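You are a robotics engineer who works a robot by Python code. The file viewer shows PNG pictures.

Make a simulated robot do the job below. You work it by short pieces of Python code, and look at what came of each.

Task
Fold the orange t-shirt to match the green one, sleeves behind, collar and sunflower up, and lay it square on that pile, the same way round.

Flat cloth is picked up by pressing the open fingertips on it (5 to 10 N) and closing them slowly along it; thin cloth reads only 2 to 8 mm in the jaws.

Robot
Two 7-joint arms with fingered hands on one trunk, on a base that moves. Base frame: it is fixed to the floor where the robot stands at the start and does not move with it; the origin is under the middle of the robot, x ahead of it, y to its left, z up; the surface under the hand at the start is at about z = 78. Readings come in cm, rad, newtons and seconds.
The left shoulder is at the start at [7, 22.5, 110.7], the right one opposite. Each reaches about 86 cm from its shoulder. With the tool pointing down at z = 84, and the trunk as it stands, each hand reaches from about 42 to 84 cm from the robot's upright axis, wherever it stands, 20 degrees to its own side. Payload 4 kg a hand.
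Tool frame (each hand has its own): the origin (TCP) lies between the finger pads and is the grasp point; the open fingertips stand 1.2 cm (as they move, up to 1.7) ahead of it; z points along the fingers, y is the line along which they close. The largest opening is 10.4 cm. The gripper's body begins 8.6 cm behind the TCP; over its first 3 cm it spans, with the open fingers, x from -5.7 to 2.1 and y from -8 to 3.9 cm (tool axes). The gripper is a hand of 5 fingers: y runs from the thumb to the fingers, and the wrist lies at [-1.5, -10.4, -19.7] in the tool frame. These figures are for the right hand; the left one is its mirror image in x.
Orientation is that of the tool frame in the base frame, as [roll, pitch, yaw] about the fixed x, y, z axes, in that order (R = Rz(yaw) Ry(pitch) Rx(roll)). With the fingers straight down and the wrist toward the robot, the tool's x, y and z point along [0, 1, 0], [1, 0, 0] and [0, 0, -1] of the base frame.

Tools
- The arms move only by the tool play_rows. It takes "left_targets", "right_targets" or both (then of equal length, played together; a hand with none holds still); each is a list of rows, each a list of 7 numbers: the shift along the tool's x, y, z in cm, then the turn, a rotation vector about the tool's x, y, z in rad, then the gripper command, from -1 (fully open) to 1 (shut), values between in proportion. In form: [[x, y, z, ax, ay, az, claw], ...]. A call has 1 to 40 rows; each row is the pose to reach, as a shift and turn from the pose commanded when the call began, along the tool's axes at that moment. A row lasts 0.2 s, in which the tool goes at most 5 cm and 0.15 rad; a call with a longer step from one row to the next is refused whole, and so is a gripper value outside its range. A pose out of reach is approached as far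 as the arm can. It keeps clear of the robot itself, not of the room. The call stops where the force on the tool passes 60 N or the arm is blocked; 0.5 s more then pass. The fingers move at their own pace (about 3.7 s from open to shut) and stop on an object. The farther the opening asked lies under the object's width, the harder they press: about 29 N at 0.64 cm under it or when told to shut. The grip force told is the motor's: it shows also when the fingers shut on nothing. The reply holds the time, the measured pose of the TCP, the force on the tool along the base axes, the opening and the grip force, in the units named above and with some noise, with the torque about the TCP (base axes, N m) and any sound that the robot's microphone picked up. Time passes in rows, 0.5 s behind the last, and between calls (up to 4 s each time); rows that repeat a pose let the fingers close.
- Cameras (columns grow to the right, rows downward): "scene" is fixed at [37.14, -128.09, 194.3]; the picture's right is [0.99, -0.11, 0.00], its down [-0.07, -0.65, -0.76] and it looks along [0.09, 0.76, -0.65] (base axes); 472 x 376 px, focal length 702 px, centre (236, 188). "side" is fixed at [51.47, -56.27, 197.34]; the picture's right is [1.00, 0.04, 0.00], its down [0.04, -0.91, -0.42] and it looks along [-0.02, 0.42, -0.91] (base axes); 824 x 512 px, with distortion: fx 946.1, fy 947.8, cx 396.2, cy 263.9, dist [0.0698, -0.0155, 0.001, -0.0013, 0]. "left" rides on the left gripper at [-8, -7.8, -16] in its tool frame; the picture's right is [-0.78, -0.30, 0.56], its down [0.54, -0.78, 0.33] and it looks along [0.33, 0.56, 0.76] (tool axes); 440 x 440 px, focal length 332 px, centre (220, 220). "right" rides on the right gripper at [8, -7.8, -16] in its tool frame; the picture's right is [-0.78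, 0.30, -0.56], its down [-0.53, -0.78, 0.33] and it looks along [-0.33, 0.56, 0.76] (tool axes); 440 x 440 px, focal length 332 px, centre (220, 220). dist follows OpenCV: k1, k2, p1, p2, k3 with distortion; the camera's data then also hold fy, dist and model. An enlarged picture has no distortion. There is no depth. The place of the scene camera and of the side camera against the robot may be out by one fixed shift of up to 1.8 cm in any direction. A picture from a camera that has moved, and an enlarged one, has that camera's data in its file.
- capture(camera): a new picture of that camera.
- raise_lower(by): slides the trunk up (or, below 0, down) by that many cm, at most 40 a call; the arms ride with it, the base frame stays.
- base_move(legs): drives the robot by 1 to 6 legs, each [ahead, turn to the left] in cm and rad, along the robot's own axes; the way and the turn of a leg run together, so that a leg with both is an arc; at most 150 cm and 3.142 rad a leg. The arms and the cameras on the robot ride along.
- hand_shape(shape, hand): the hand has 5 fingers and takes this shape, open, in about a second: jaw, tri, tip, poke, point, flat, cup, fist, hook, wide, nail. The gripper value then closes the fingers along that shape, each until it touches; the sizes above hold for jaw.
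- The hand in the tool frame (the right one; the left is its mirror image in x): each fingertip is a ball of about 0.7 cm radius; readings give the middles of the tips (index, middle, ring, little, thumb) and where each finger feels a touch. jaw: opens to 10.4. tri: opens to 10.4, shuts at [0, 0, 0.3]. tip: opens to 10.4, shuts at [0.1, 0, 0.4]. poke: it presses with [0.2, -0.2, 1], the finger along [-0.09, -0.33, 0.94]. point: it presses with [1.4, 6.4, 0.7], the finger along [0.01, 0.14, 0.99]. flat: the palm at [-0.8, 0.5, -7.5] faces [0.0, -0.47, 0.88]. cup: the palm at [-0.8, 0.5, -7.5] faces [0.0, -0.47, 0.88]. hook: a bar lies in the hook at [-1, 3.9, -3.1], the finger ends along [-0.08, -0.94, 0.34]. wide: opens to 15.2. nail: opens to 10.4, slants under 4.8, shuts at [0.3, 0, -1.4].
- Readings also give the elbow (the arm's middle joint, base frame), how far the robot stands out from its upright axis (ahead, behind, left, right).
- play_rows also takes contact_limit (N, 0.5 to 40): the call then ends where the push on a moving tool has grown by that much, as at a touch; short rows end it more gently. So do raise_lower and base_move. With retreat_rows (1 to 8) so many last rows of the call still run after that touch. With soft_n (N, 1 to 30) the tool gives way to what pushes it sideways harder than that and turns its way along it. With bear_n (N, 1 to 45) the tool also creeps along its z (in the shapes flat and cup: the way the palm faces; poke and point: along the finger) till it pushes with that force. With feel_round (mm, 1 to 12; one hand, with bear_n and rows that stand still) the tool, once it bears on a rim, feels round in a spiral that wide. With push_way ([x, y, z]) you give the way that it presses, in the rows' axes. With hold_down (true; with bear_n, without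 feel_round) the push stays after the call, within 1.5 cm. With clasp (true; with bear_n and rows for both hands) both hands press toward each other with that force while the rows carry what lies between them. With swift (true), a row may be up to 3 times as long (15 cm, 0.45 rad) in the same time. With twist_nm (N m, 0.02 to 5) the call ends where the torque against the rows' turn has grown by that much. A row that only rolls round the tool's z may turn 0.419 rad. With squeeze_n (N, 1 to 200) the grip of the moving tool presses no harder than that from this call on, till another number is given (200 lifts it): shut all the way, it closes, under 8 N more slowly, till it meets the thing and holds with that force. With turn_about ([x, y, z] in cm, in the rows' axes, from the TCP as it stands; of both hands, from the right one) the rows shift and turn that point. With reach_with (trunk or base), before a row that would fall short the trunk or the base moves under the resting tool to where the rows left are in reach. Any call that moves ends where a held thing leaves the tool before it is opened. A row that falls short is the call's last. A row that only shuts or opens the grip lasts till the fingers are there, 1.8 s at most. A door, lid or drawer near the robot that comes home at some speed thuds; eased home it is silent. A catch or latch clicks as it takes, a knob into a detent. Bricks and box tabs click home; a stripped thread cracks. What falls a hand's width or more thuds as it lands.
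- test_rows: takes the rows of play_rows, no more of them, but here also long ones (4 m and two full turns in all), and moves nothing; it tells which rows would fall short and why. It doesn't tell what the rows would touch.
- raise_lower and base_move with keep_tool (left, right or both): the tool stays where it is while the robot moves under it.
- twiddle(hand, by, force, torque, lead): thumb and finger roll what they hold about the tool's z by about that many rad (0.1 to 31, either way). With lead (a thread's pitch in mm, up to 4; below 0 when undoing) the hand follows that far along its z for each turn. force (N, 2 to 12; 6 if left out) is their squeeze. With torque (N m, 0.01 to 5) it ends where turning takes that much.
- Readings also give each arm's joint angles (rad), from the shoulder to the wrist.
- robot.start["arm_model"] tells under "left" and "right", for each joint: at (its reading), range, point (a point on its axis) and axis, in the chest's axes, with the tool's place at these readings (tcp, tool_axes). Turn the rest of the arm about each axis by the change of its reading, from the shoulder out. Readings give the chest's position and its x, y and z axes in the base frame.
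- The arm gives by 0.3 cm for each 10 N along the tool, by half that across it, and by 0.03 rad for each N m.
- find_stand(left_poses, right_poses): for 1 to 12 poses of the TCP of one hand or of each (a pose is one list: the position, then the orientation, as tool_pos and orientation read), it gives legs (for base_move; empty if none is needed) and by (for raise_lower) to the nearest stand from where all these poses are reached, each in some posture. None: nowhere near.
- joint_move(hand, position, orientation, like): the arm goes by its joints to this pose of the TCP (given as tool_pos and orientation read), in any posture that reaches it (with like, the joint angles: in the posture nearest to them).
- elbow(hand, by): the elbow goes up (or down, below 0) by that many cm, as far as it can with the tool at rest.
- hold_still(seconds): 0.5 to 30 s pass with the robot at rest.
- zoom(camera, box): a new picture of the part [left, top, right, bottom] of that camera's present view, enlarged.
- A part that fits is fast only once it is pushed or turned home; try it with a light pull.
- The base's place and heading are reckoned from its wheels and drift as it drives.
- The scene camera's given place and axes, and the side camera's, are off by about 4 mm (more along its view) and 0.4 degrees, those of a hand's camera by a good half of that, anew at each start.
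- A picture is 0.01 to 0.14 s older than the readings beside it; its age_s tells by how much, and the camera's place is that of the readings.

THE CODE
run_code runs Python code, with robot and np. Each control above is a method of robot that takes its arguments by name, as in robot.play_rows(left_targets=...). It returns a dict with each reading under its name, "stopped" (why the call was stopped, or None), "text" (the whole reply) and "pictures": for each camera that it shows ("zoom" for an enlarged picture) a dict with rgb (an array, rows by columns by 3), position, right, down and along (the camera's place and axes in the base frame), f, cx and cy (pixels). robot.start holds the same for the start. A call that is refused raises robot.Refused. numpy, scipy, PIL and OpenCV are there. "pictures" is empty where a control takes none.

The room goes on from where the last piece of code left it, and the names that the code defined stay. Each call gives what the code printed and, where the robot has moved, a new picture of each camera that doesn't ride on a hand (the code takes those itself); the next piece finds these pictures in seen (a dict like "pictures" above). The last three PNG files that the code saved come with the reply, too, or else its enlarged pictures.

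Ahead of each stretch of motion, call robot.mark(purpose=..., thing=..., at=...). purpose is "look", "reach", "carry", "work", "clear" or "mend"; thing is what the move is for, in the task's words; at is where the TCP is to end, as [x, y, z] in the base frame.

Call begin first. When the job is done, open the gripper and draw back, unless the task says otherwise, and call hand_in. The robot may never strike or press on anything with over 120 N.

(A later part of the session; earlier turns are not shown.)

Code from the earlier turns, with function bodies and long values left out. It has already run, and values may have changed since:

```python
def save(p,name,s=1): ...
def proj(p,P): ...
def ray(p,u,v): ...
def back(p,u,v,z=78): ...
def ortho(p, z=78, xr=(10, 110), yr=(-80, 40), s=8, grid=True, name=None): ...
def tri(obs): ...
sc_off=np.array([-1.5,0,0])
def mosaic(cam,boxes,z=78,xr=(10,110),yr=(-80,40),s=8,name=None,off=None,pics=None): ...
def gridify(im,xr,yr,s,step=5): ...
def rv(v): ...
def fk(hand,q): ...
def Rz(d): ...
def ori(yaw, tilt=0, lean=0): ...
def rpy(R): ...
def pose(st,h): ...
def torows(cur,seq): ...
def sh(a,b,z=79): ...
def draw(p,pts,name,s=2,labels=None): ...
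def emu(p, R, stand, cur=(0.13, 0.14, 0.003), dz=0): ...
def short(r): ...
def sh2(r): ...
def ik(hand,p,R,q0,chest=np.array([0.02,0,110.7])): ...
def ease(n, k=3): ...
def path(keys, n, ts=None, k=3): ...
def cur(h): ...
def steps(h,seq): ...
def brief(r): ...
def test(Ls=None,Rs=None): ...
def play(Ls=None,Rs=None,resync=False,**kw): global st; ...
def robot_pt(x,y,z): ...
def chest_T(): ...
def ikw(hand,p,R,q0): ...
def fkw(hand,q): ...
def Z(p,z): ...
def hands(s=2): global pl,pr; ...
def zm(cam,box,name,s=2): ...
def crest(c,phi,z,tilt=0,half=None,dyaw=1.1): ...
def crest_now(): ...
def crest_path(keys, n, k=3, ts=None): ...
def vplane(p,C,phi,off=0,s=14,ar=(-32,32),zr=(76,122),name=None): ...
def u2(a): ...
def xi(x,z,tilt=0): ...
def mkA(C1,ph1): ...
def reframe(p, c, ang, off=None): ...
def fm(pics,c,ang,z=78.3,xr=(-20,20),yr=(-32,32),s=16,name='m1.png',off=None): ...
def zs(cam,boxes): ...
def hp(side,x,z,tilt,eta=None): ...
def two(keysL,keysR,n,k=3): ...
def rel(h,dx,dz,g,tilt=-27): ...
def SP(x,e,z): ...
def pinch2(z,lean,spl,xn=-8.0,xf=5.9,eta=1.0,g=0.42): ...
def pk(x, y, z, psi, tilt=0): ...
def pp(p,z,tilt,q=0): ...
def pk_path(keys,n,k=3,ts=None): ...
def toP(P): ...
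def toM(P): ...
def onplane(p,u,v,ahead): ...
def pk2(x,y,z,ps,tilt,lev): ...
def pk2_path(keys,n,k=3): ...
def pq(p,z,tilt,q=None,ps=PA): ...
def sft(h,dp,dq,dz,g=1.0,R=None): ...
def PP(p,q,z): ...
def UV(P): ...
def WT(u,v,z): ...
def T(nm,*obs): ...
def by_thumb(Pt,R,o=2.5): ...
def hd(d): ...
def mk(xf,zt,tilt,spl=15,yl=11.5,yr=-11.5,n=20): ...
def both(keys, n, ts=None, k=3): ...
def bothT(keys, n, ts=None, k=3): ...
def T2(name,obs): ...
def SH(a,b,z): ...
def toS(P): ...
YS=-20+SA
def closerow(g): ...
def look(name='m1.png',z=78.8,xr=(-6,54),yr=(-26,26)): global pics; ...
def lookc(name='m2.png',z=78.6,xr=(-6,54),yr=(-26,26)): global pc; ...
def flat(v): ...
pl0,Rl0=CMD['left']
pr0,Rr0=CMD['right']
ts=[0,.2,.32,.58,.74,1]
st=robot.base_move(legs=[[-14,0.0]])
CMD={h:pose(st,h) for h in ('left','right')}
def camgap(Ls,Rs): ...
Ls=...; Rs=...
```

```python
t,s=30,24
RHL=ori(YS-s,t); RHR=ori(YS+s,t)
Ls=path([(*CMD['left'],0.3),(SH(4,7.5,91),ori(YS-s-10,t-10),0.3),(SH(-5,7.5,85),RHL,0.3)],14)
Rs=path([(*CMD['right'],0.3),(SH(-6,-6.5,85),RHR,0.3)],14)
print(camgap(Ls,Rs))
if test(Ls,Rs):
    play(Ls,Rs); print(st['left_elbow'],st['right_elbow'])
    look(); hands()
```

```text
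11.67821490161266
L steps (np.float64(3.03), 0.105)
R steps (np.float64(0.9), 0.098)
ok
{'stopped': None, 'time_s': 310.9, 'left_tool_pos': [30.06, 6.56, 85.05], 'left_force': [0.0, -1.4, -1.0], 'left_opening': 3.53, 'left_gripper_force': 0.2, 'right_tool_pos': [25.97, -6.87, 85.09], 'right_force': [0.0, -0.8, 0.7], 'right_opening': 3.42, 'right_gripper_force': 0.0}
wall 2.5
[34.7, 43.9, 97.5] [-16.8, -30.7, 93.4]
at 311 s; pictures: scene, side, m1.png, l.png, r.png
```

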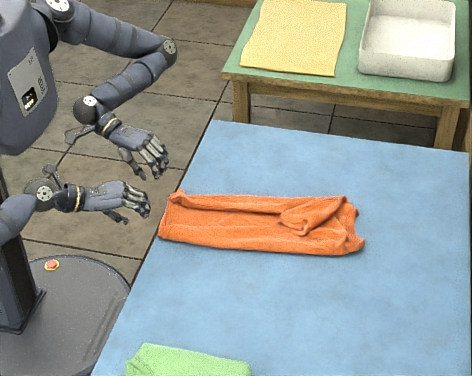

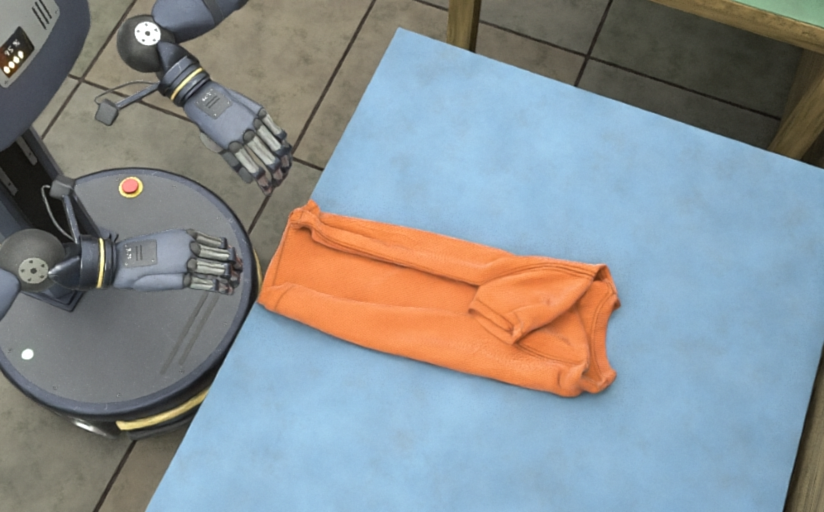

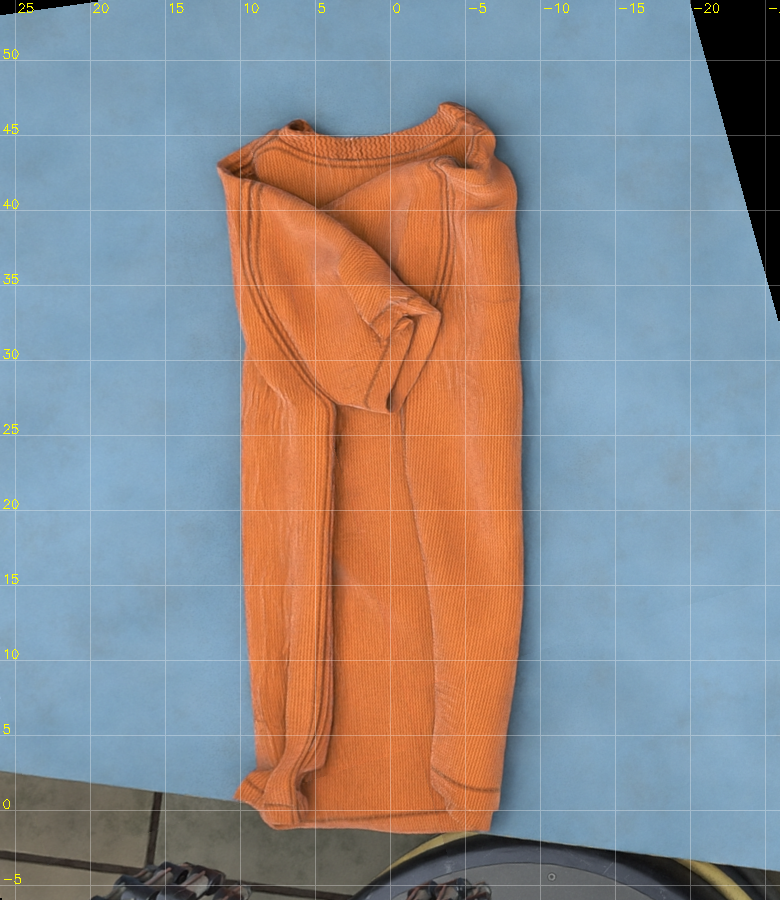

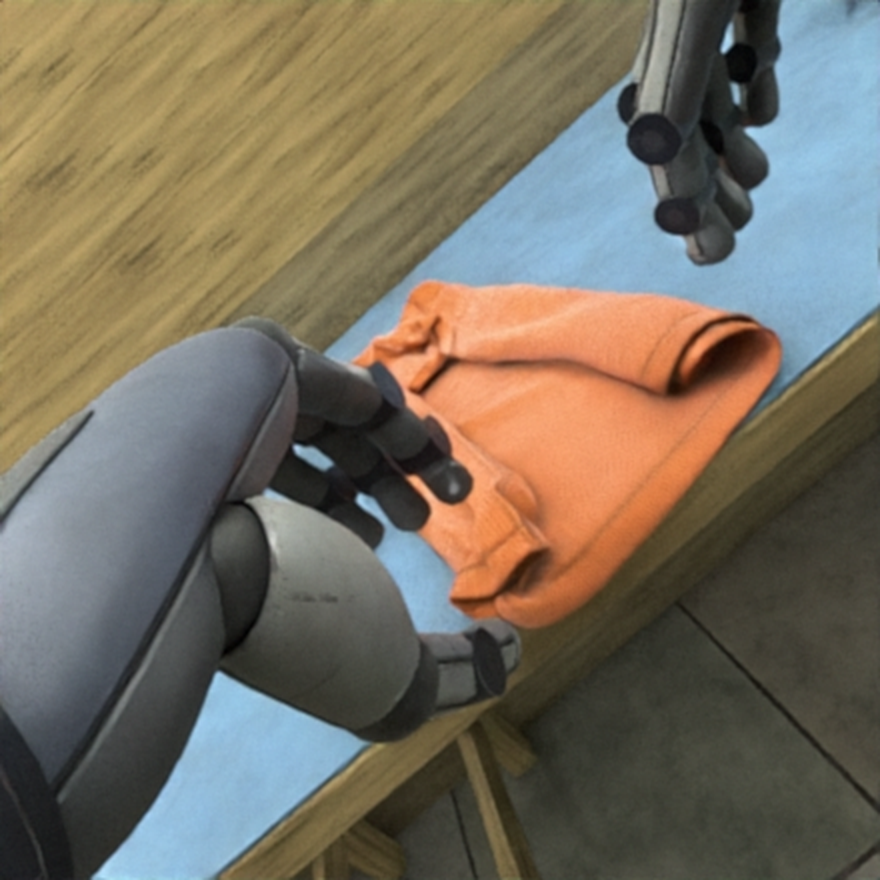

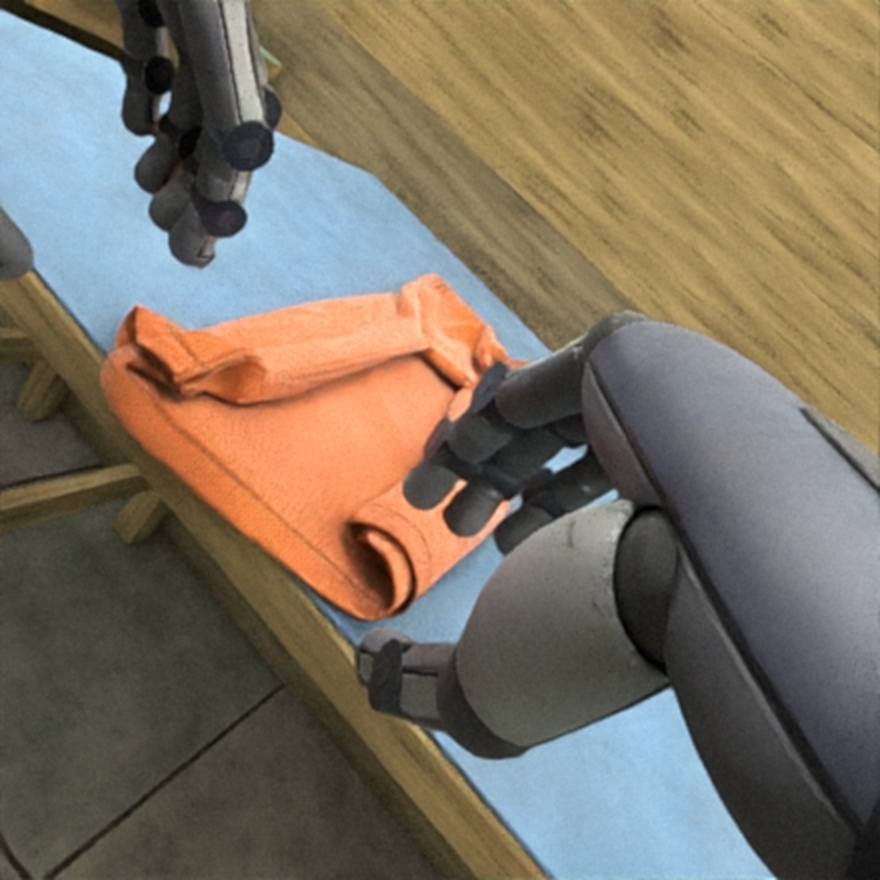

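```python
zl=zm('left',[205,130,405,330],'l.png',2); zr=zm('right',[35,125,235,325],'r.png',2); zsd=zm('side',[240,190,400,330],'m1.png',1)
```

```text
at 311 s; pictures: l.png, r.png, m1.png
```

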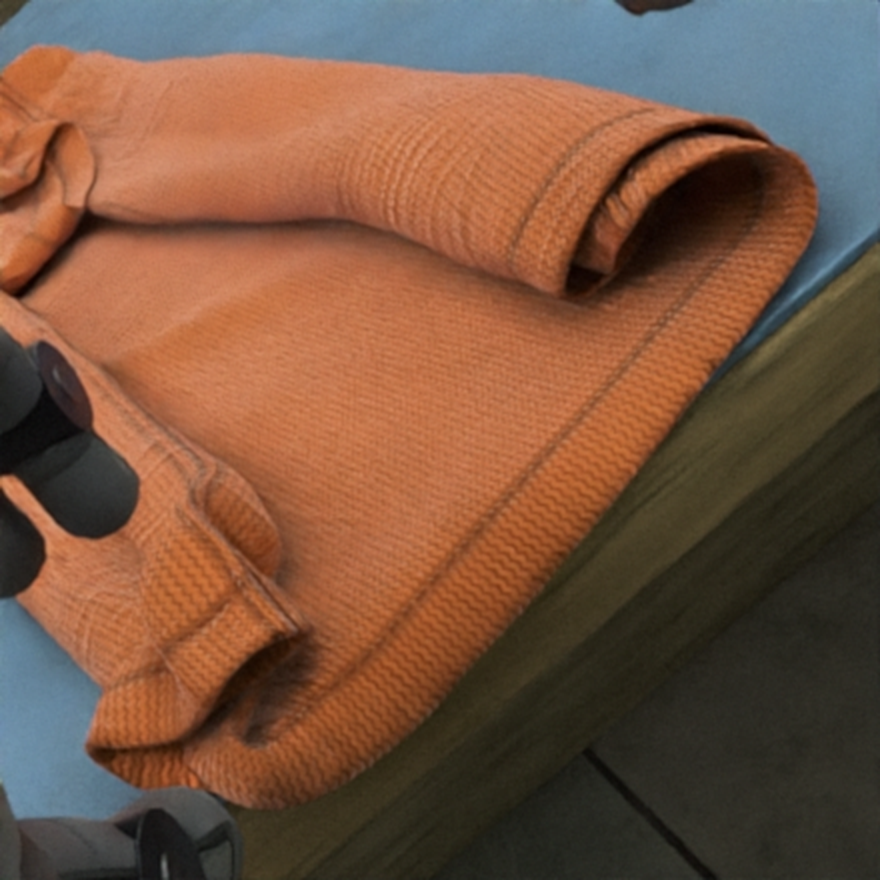

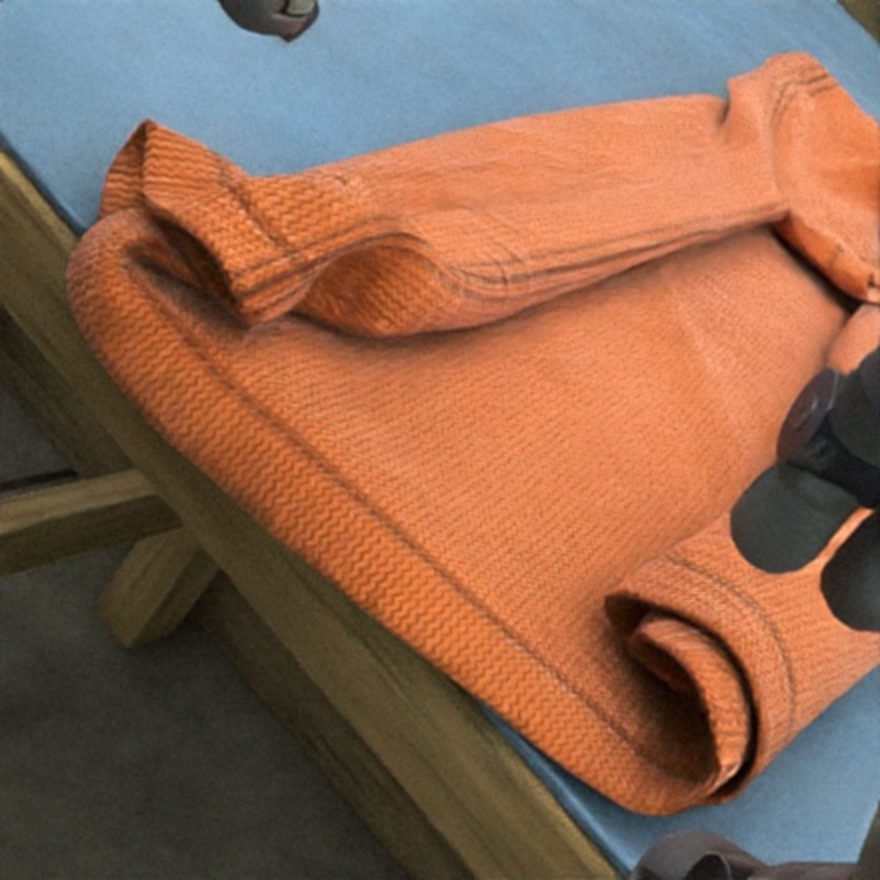

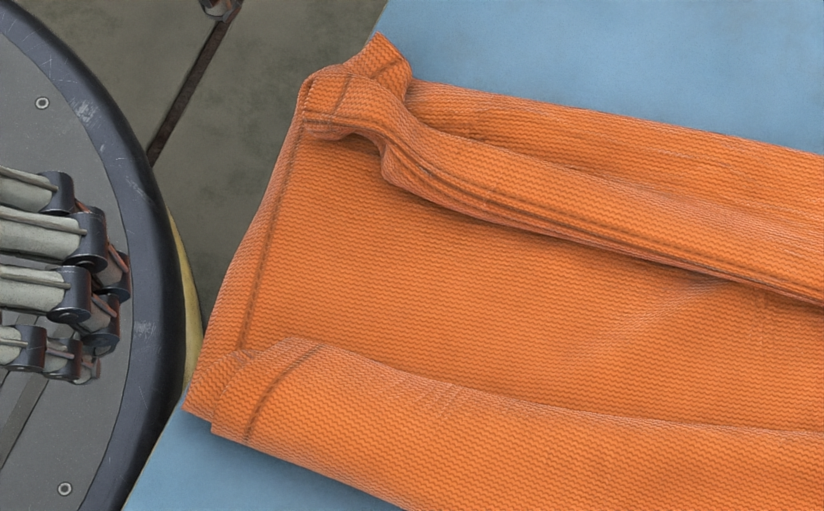

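```python
def S3(nm,obs):
    X,r=tri(obs); print(nm,toS(X),'z',X[2],r); return X
h_=lambda p,u,v:(p,u/2,v/2)
S3('R nose',[h_(zl,562,294),h_(zr,607,598)])
S3('R outer ply top',[h_(zl,680,124),h_(zr,745,685)])
S3('R inner ply nose',[h_(zl,612,268),h_(zr,633,640)])
S3('R inner top',[h_(zl,700,160),h_(zr,712,720)])
S3('R corner',[h_(zl,815,200),h_(zr,660,812),(zsd,183,405)])
S3('L seam corner',[h_(zl,298,628),h_(zr,243,322)])
S3('L tail',[h_(zl,87,748),h_(zr,148,121),(zsd,378,33)])
S3('L seam x stitch',[h_(zl,243,590),h_(zr,283,257)])
S3('L armpit',[h_(zr,785,212),(seen['side'],477,287)])
for u,v in ((250,808),(480,660),(700,395)): print('hem edge',toS(back(zl,u/2,v/2,78.0)))
for u,v in ((725,370),(875,240)): print('table edge',toS(back(zl,u/2,v/2,78.0)))
for u,v in ((490,712),(620,868),(80,232),(5,145)): print('table edge',toS(back(zr,u/2,v/2,78.0)))
```

```text
R nose [ 1.6 -3.3] z 79.38 [0.18 0.18]
R outer ply top [ 0.1 -6.3] z 81.11 [0.21 0.21]
R inner ply nose [ 1.3 -4.3] z 79.29 [0.13 0.13]
R inner top [ 0.2 -6.4] z 80.14 [0.29 0.29]
R corner [-1.4 -6.7] z 79.05 [0.21 0.27 0.18]
L seam corner [-0.4  4.9] z 79.56 [0.25 0.25]
L tail [1.1 9.4] z 80.13 [0.28 0.16 0.28]
L seam x stitch [-0.1  5.2] z 80.84 [0.15 0.15]
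L armpit [26.8  3.1] z 79.49 [0.06 0.06]
hem edge [-0.6  7.7]
hem edge [-2.1  3.1]
hem edge [-1.3 -3.1]
table edge [-1.3 -3.7]
table edge [-1.7 -7.1]
table edge [-1.8 -3.4]
table edge [-2.3 -6.9]
table edge [-0.3  8.7]
table edge [ 0.  11.1]
at 311 s; pictures: none, as the robot has not moved
```

```python
zsd=zm('side',[440,235,640,405],'m1.png',1); zc=zm('scene',[265,180,375,265],'s.png',2); zr2=zm('right',[170,120,280,230],'r.png',2)
```

```text
at 311 s; pictures: m1.png, s.png, r.png
```

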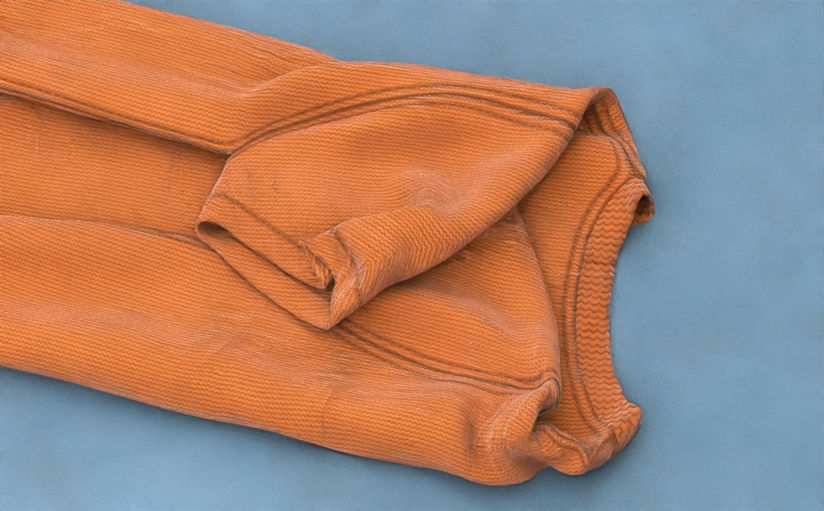

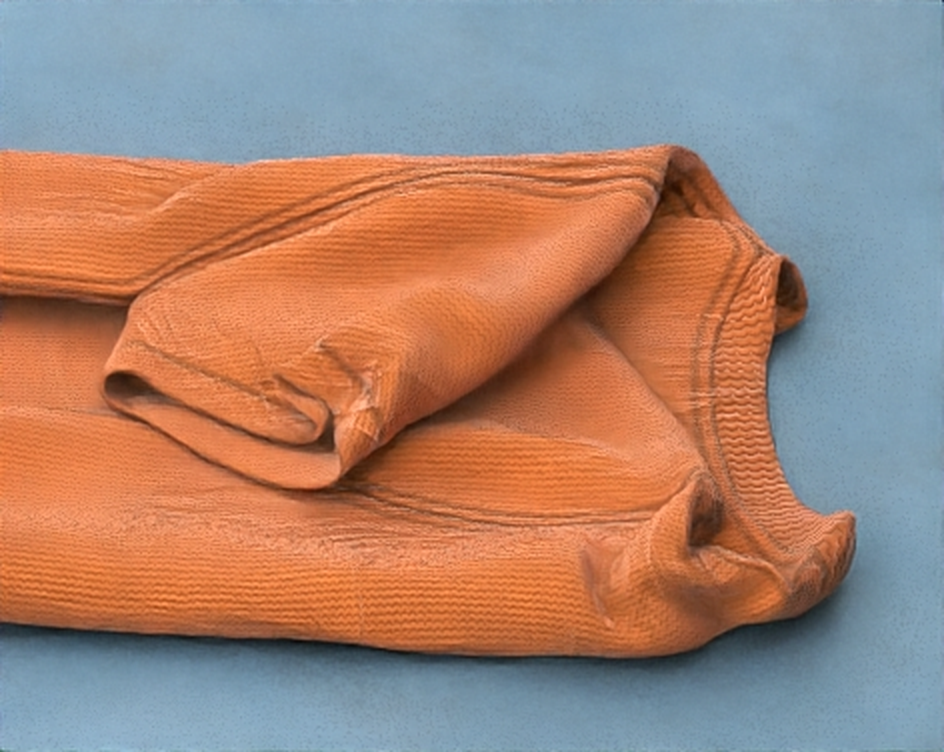

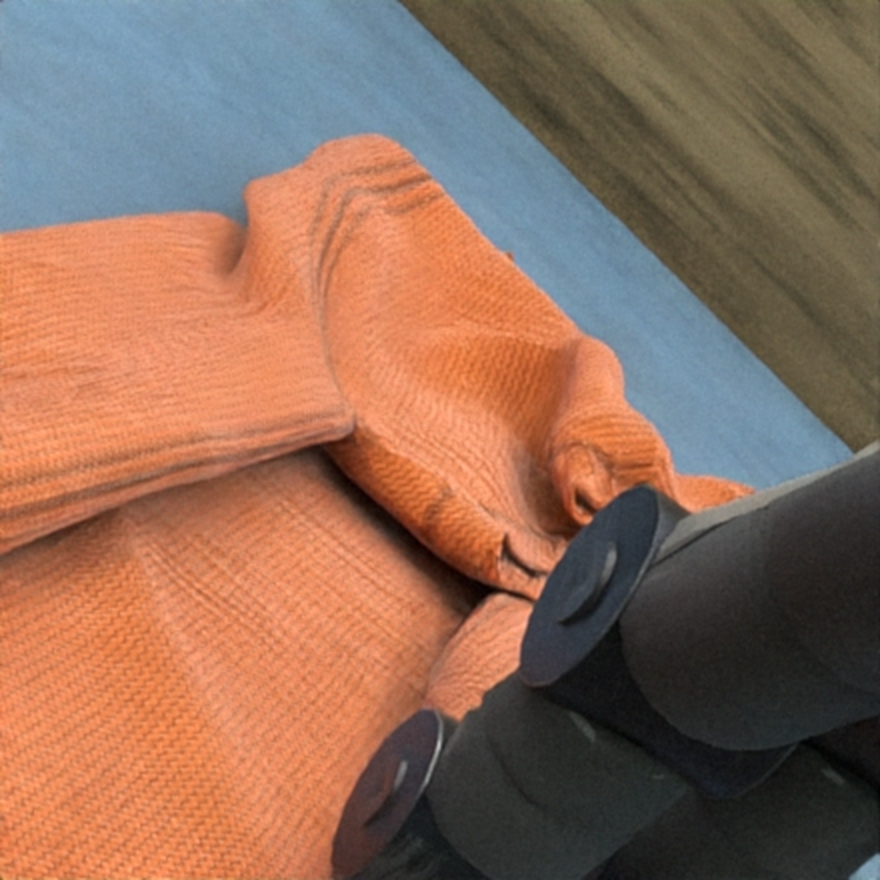

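```python
c_=lambda u,v:(zc,u/2,v/2,sc_off)
S3('L shoulder seam',[(zsd,575,118),c_(660,182),h_(zr2,432,182)])
S3('L shoulder corner',[(zsd,607,88),c_(672,146)])
S3('L armpit',[(zsd,230,154),c_(135,297),h_(zr2,355,420)])
S3('L sleeve tip crease',[(zsd,331,234),c_(322,345)])
S3('L armhole mid',[(zsd,430,95),c_(470,172)])
S3('R shoulder seam',[(zsd,553,378),c_(694,478)])
S3('R bump',[(zsd,515,410),c_(660,530)])
S3('R collar tip',[(zsd,640,408),c_(853,513)])
S3('L collar tip',[(zsd,640,180),c_(782,255)])
```

```text
L shoulder seam [41.6  8.1] z 80.96 [0.39 0.05 0.35]
L shoulder corner [42.4 10.9] z 79.96 [0.36 0.36]
L armpit [27.1  3.2] z 79.57 [0.17 0.08 0.1 ]
L sleeve tip crease [32.3  0.2] z 80.9 [0.05 0.05]
L armhole mid [35.7  8. ] z 80.82 [0.58 0.58]
R shoulder seam [42.7 -3.7] z 80.71 [0.18 0.18]
R bump [41.7 -5.4] z 80.28 [0.02 0.02]
R collar tip [46.9 -3.7] z 79.85 [0.02 0.02]
L collar tip [45.2  7.1] z 79.37 [0.07 0.07]
at 311 s; pictures: none, as the robot has not moved
```

```python
def by_fing(P,R,g):
    o=10.37*(1-g)/4+0.68
    return np.array(P)-R@np.array([0,o,0.4])
t,s=40,24; g0=-0.06
RHL=ori(YS-s,t); RHR=ori(YS+s,t)
fL=SH(2.8,6.3,79.05); fR=SH(1.9,-5.2,79.2); back_=SH(-3.7,0,0)-SH(0,0,0)
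Ls=path([(*CMD['left'],0.3),(by_fing(fL+[0,0,4],RHL,g0),RHL,g0),(by_fing(fL,RHL,g0),RHL,g0)],11,ts=[0,.6,1],k=2)
Rs=path([(*CMD['right'],0.3),(by_fing(fR+[0,0,4],RHR,g0),RHR,g0),(by_fing(fR,RHR,g0),RHR,g0)],11,ts=[0,.6,1],k=2)
L2=path([Ls[-1],(Ls[-1][0]+back_,RHL,g0)],7,k=2); R2=path([Rs[-1],(Rs[-1][0]+back_,RHR,g0)],7,k=2)
print(camgap(Ls+L2,Rs+R2))
for S in (Ls,Rs): print([ (toS(p+R@[0,-(10.37*(1-g)/4+.7),.3]).tolist(),round(float((p+R@[0,-(10.37*(1-g)/4+.7),.3])[2]),1)) for p,R,g in S[3:]])
test(Ls+L2,Rs+R2)
```

```text
11.754388701149471
[([-3.2, 8.4], 81.1), ([-2.4, 8.4], 80.2), ([-2.1, 8.5], 79.1), ([-2.1, 8.5], 78.1), ([-2.1, 8.5], 77.1), ([-2.1, 8.5], 75.9), ([-2.1, 8.5], 75.1), ([-2.1, 8.5], 74.7)]
[([-4.1, -7.3], 81.2), ([-3.4, -7.3], 80.3), ([-3.0, -7.4], 79.3), ([-3.0, -7.4], 78.3), ([-3.0, -7.4], 77.3), ([-3.0, -7.4], 76.1), ([-3.0, -7.4], 75.3), ([-3.0, -7.4], 74.9)]
L steps (np.float64(1.47), 0.032)
R steps (np.float64(1.48), 0.032)
ok
at 311 s; pictures: scene, side
```

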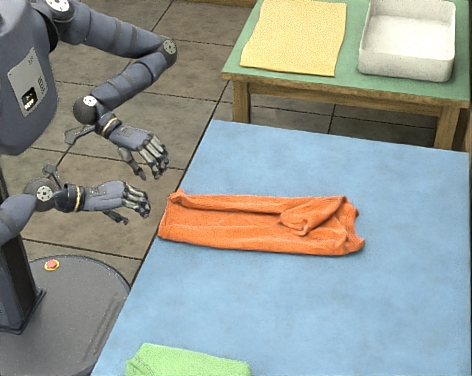

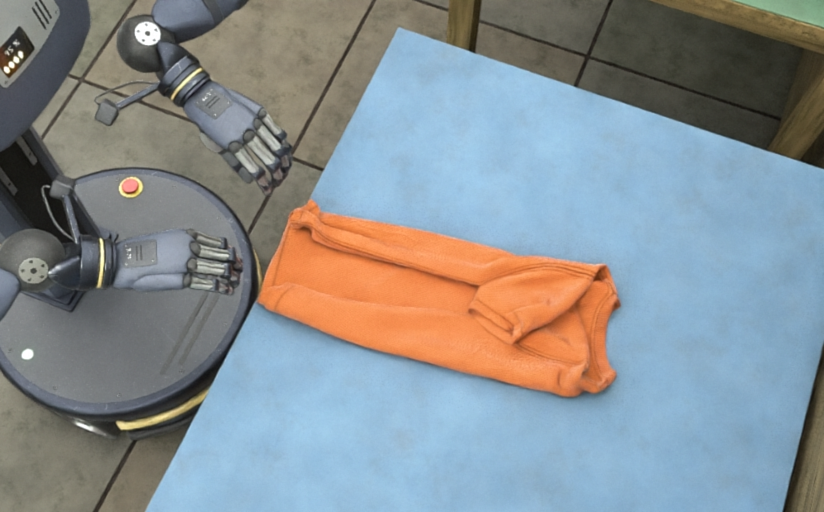

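```python
g0=-0.27
Ls=path([(*CMD['left'],0.3),(by_fing(fL+[0,0,5],RHL,g0),RHL,g0),(by_fing(fL,RHL,g0),RHL,g0)],12,ts=[0,.55,1],k=2)
Rs=path([(*CMD['right'],0.3),(by_fing(fR+[0,0,5],RHR,g0),RHR,g0),(by_fing(fR,RHR,g0),RHR,g0)],12,ts=[0,.55,1],k=2)
L2=path([Ls[-1],(Ls[-1][0]+back_,RHL,g0)],7,k=2); R2=path([Rs[-1],(Rs[-1][0]+back_,RHR,g0)],7,k=2)
robot.mark(purpose='reach',thing='hem of the orange t-shirt',at=[float(x) for x in L2[-1][0]])
if test(Ls+L2,Rs+R2):
    play(Ls,Rs,contact_limit=14)
    for h in ('left','right'):
        p,R=pose(st,h); print(h,[ (toS(p+R@np.array(t)).tolist(),round(float((p+R@np.array(t))[2]),2)) for t in st[h+'_fingertips']])
    hands()
```

```text
L steps (np.float64(1.3), 0.032)
R steps (np.float64(1.32), 0.032)
ok
{'stopped': None, 'time_s': 315.9, 'left_tool_pos': [34.74, 5.57, 76.92], 'left_force': [1.8, -0.4, 1.4], 'left_opening': 6.69, 'left_gripper_force': 0.1, 'right_tool_pos': [30.76, -8.02, 77.09], 'right_force': [1.2, 0.0, 2.8], 'right_opening': 6.84, 'right_gripper_force': 0.1}
wall 25.7
left [([2.5, 5.7], 79.22), ([3.2, 7.2], 79.18), ([3.6, 8.8], 79.44), ([3.5, 10.6], 80.66), ([-3.0, 8.8], 74.13)]
right [([1.6, -4.7], 79.34), ([2.4, -6.2], 79.47), ([2.9, -7.9], 79.66), ([2.8, -9.5], 80.76), ([-3.8, -7.8], 74.28)]
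at 316 s; pictures: scene, side, l.png, r.png
```

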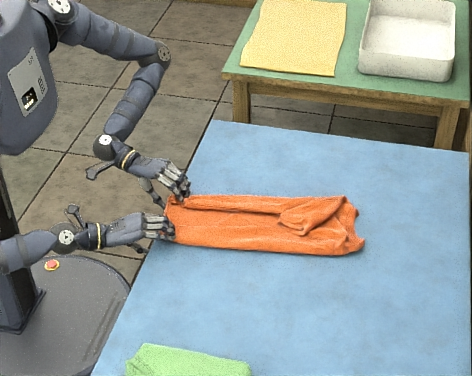

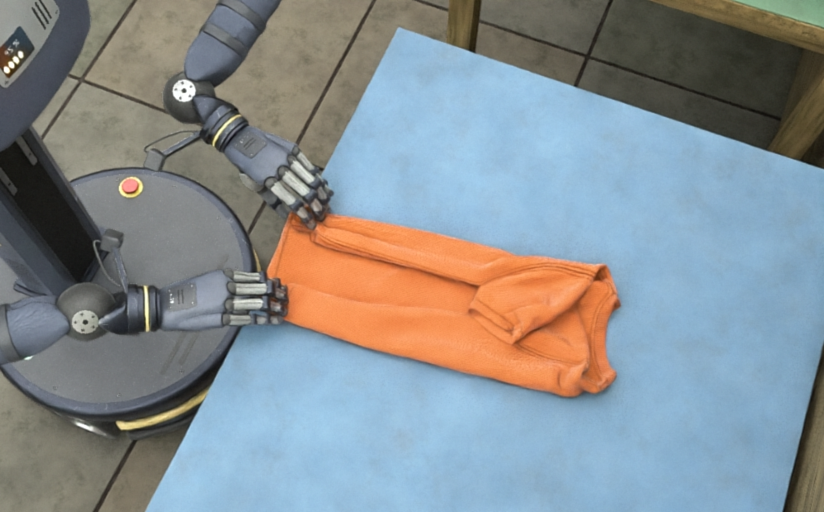

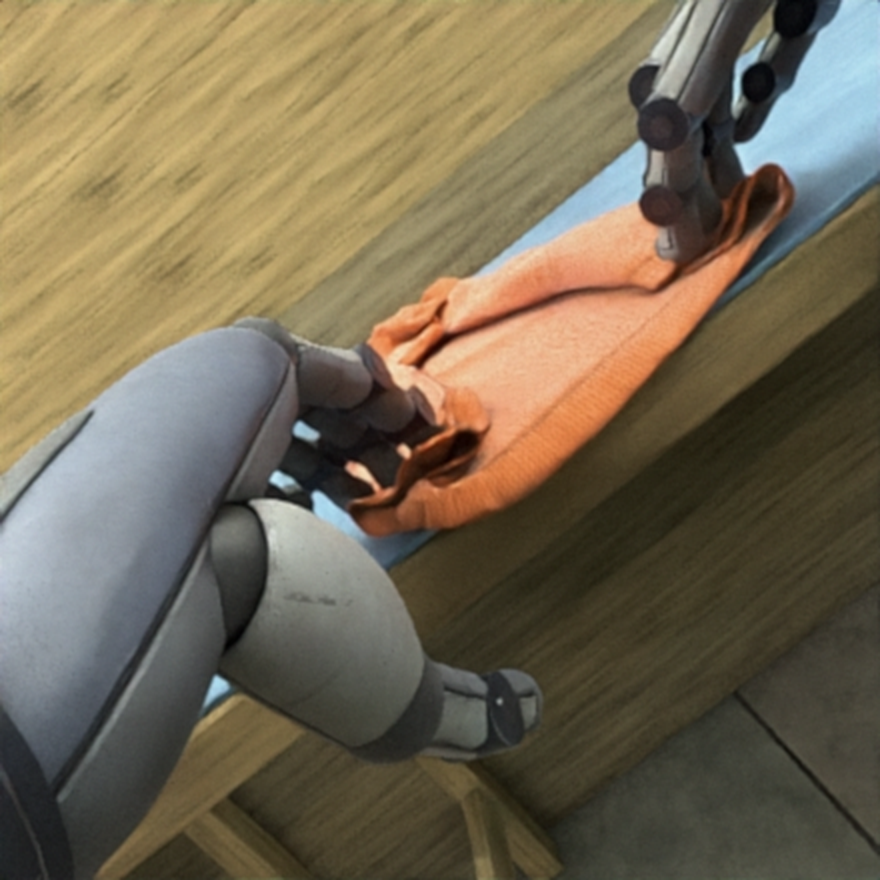

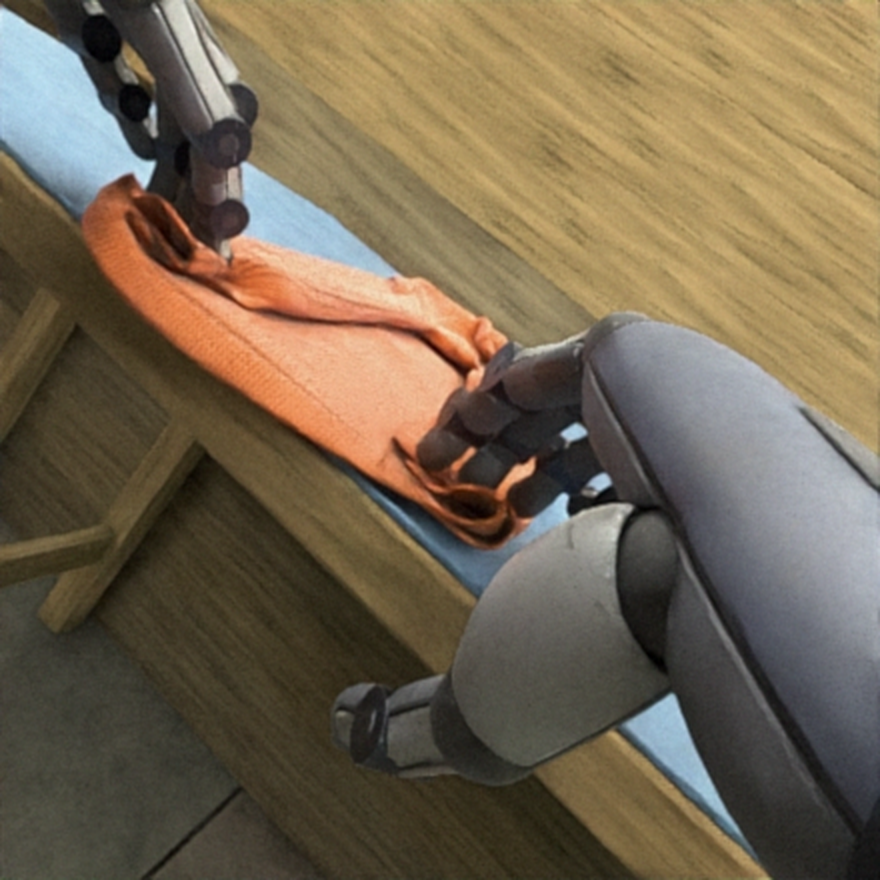

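```python
def fr(f,R,d,g,dz=0): return (by_fing(f+back_*d/3.7+[0,0,dz],R,g),R,g)
sched=[(0.4,-0.27,0),(1.1,-0.25,0),(1.9,-0.2,0),(2.6,-0.12,0),(3.2,-0.03,0),(3.5,0.07,0),(3.6,0.18,0),(3.6,0.29,0),(3.6,0.4,0),(3.6,0.51,0),(3.6,0.62,0),(3.7,0.73,0.1),(3.8,0.84,0.3),(3.9,0.95,0.5),(3.9,1,0.6),(3.9,1,0.6),(3.9,1,0.6)]
Ls=[fr(fL,RHL,*x) for x in sched]; Rs=[fr(fR,RHR,*x) for x in sched]
if test(Ls,Rs):
    play(Ls,Rs)
    print(st['left_fingertips'],st['right_fingertips'])
    zl=zm('left',[150,70,420,340],'l.png',2); zr=zm('right',[20,70,290,340],'r.png',2)
```

```text
L steps (np.float64(0.72), 0.0)
R steps (np.float64(0.72), 0.0)
ok
{'stopped': None, 'time_s': 324.4, 'left_tool_pos': [32.99, 4.97, 79.57], 'left_force': [1.6, 0.2, -1.3], 'left_opening': 0.0, 'left_gripper_force': 28.9, 'right_tool_pos': [29.42, -6.69, 79.72], 'right_force': [0.3, -2.4, 1.7], 'right_opening': 0.0, 'right_gripper_force': 28.7}
wall 72.1
[[-0.72, 0.5, 0.48], [1.18, 0.1, 0.47], [2.74, -0.01, 0.0], [4.18, 0.14, -1.12], [0.15, -0.59, 0.31]] [[0.67, -0.07, 0.25], [-1.0, 0.52, 0.5], [-2.74, 0.0, 0.06], [-4.32, 0.15, -1.15], [-0.1, -0.51, 0.32]]
at 325 s; pictures: scene, side, l.png, r.png
```

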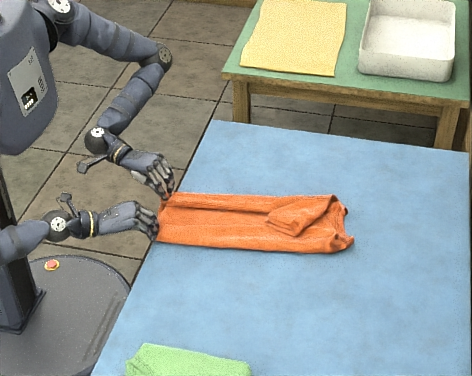

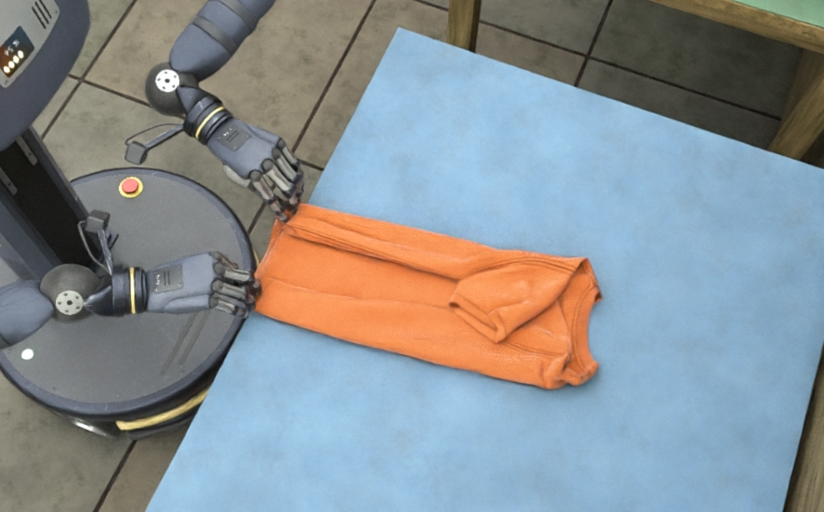

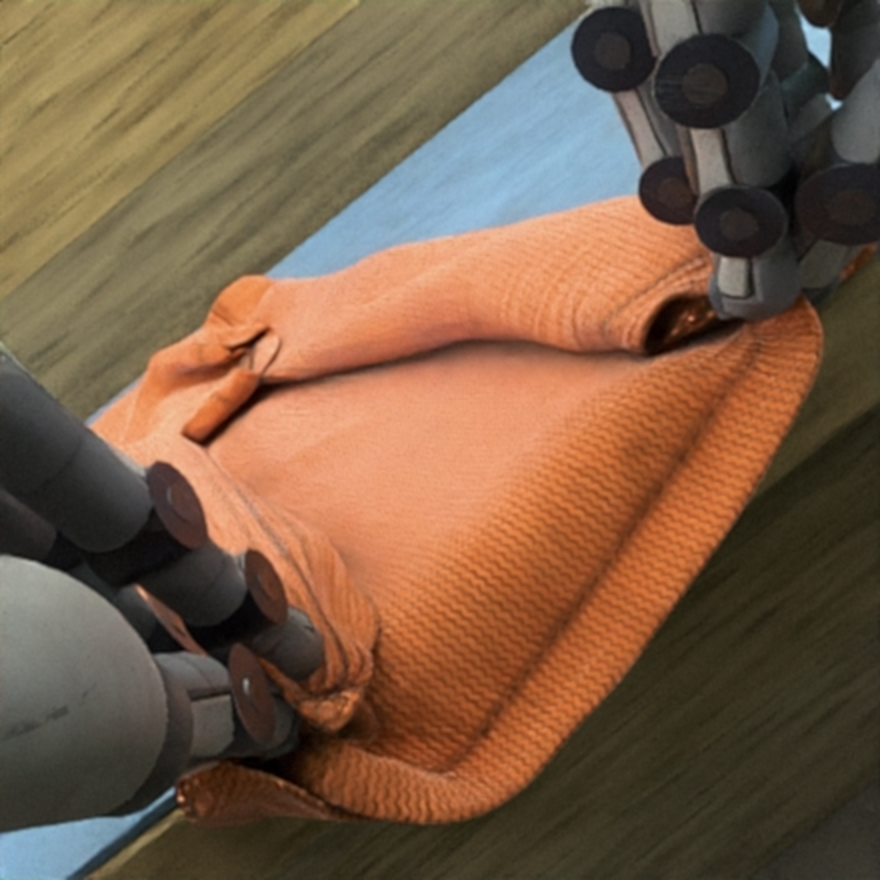

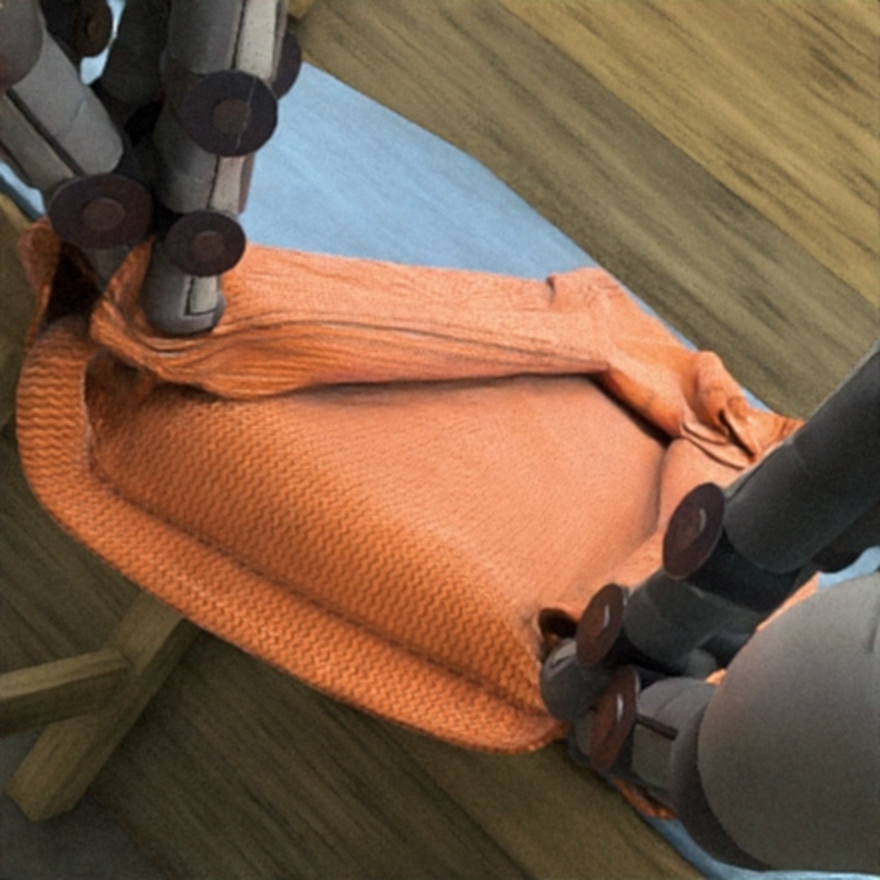

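```python
zl=zm('left',[190,235,300,345],'l.png',2); zr=zm('right',[150,230,270,350],'r.png',2); zl2=zm('left',[330,110,440,220],'l2.png',2)
```

```text
at 330 s; pictures: l.png, r.png, l2.png
```

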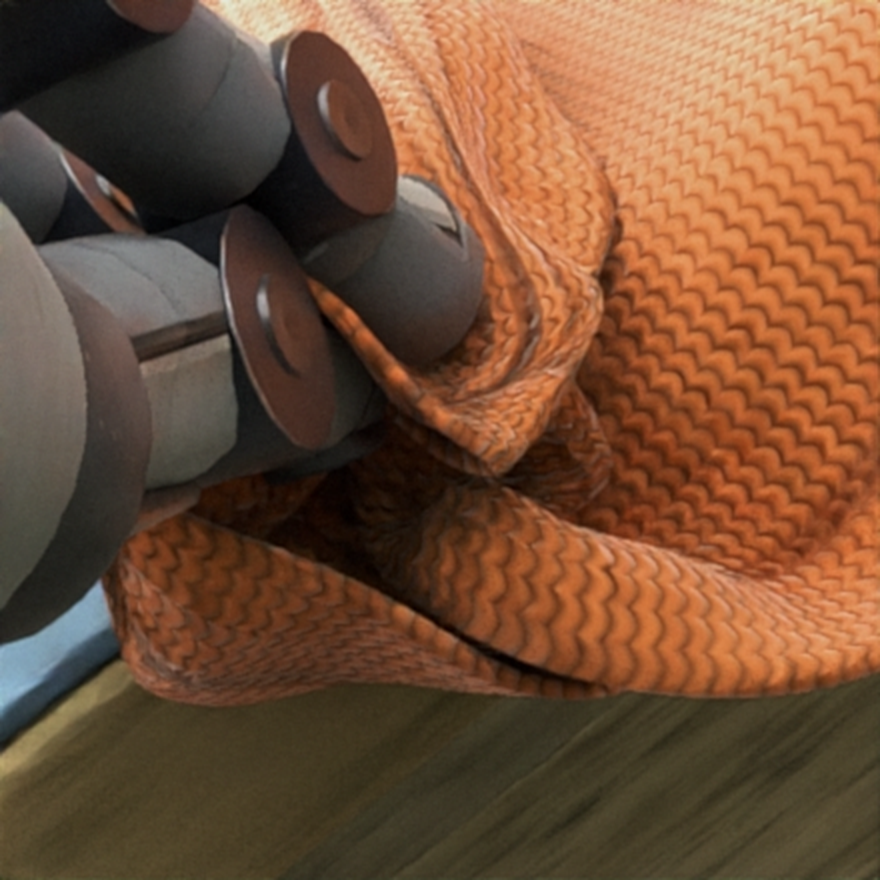

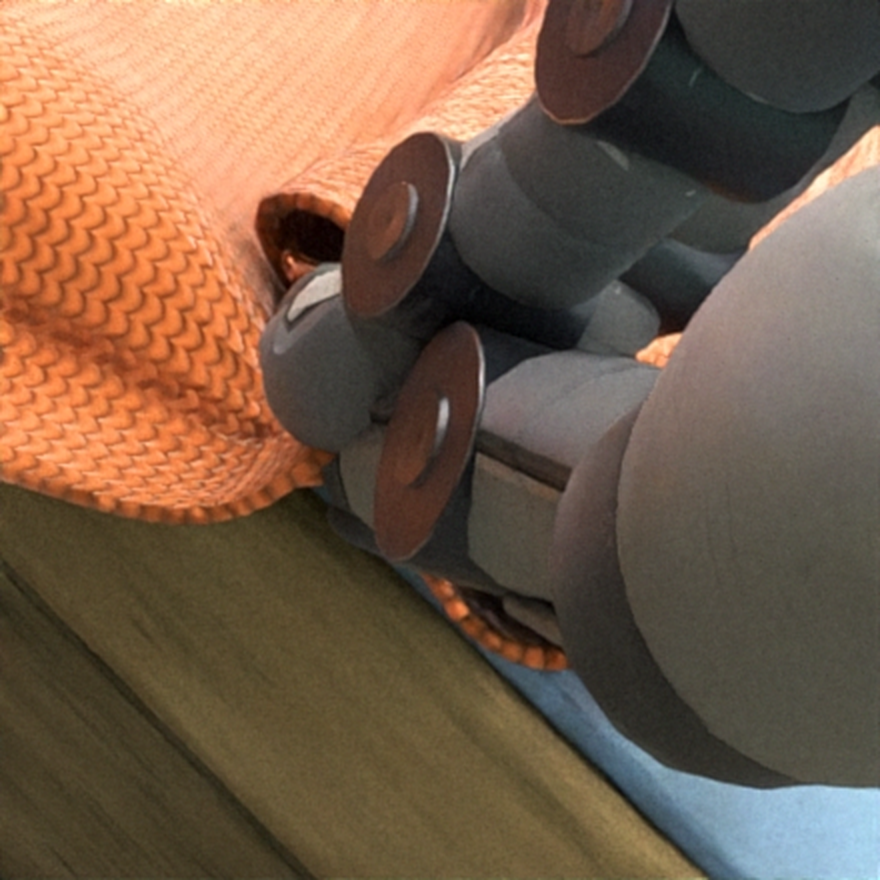

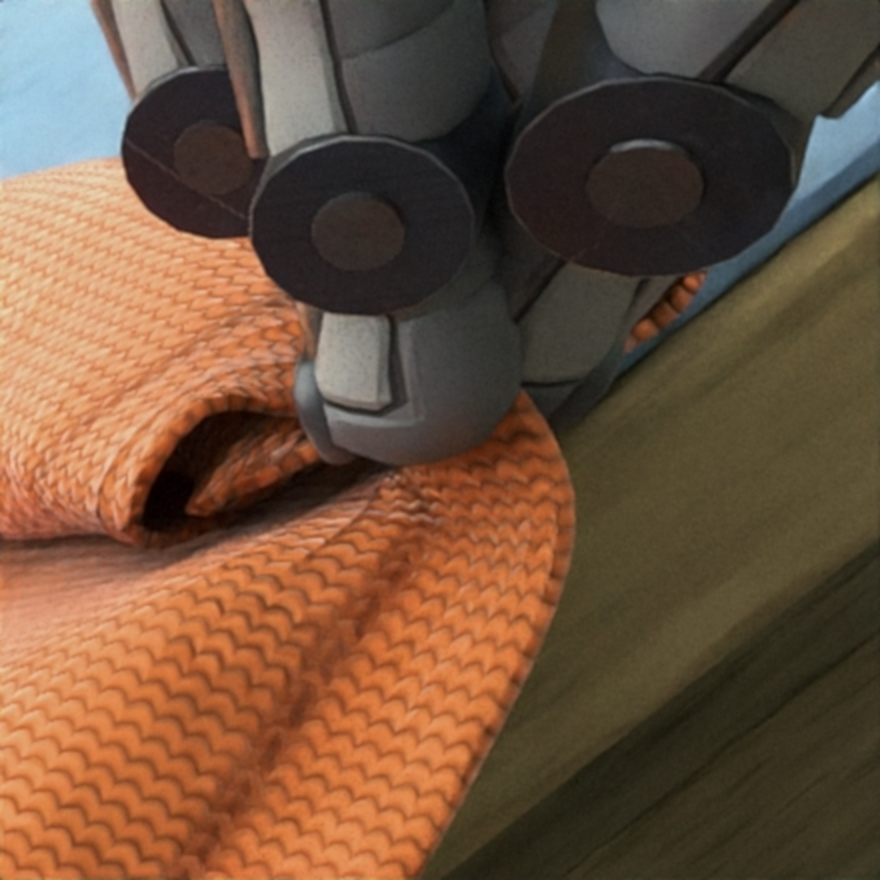

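```python
zsd=zm('side',[230,185,370,330],'m1.png',1); zc=zm('scene',[135,180,205,255],'s.png',2); zr2=zm('right',[10,100,120,210],'r.png',2)
```

```text
at 332 s; pictures: m1.png, s.png, r.png
```

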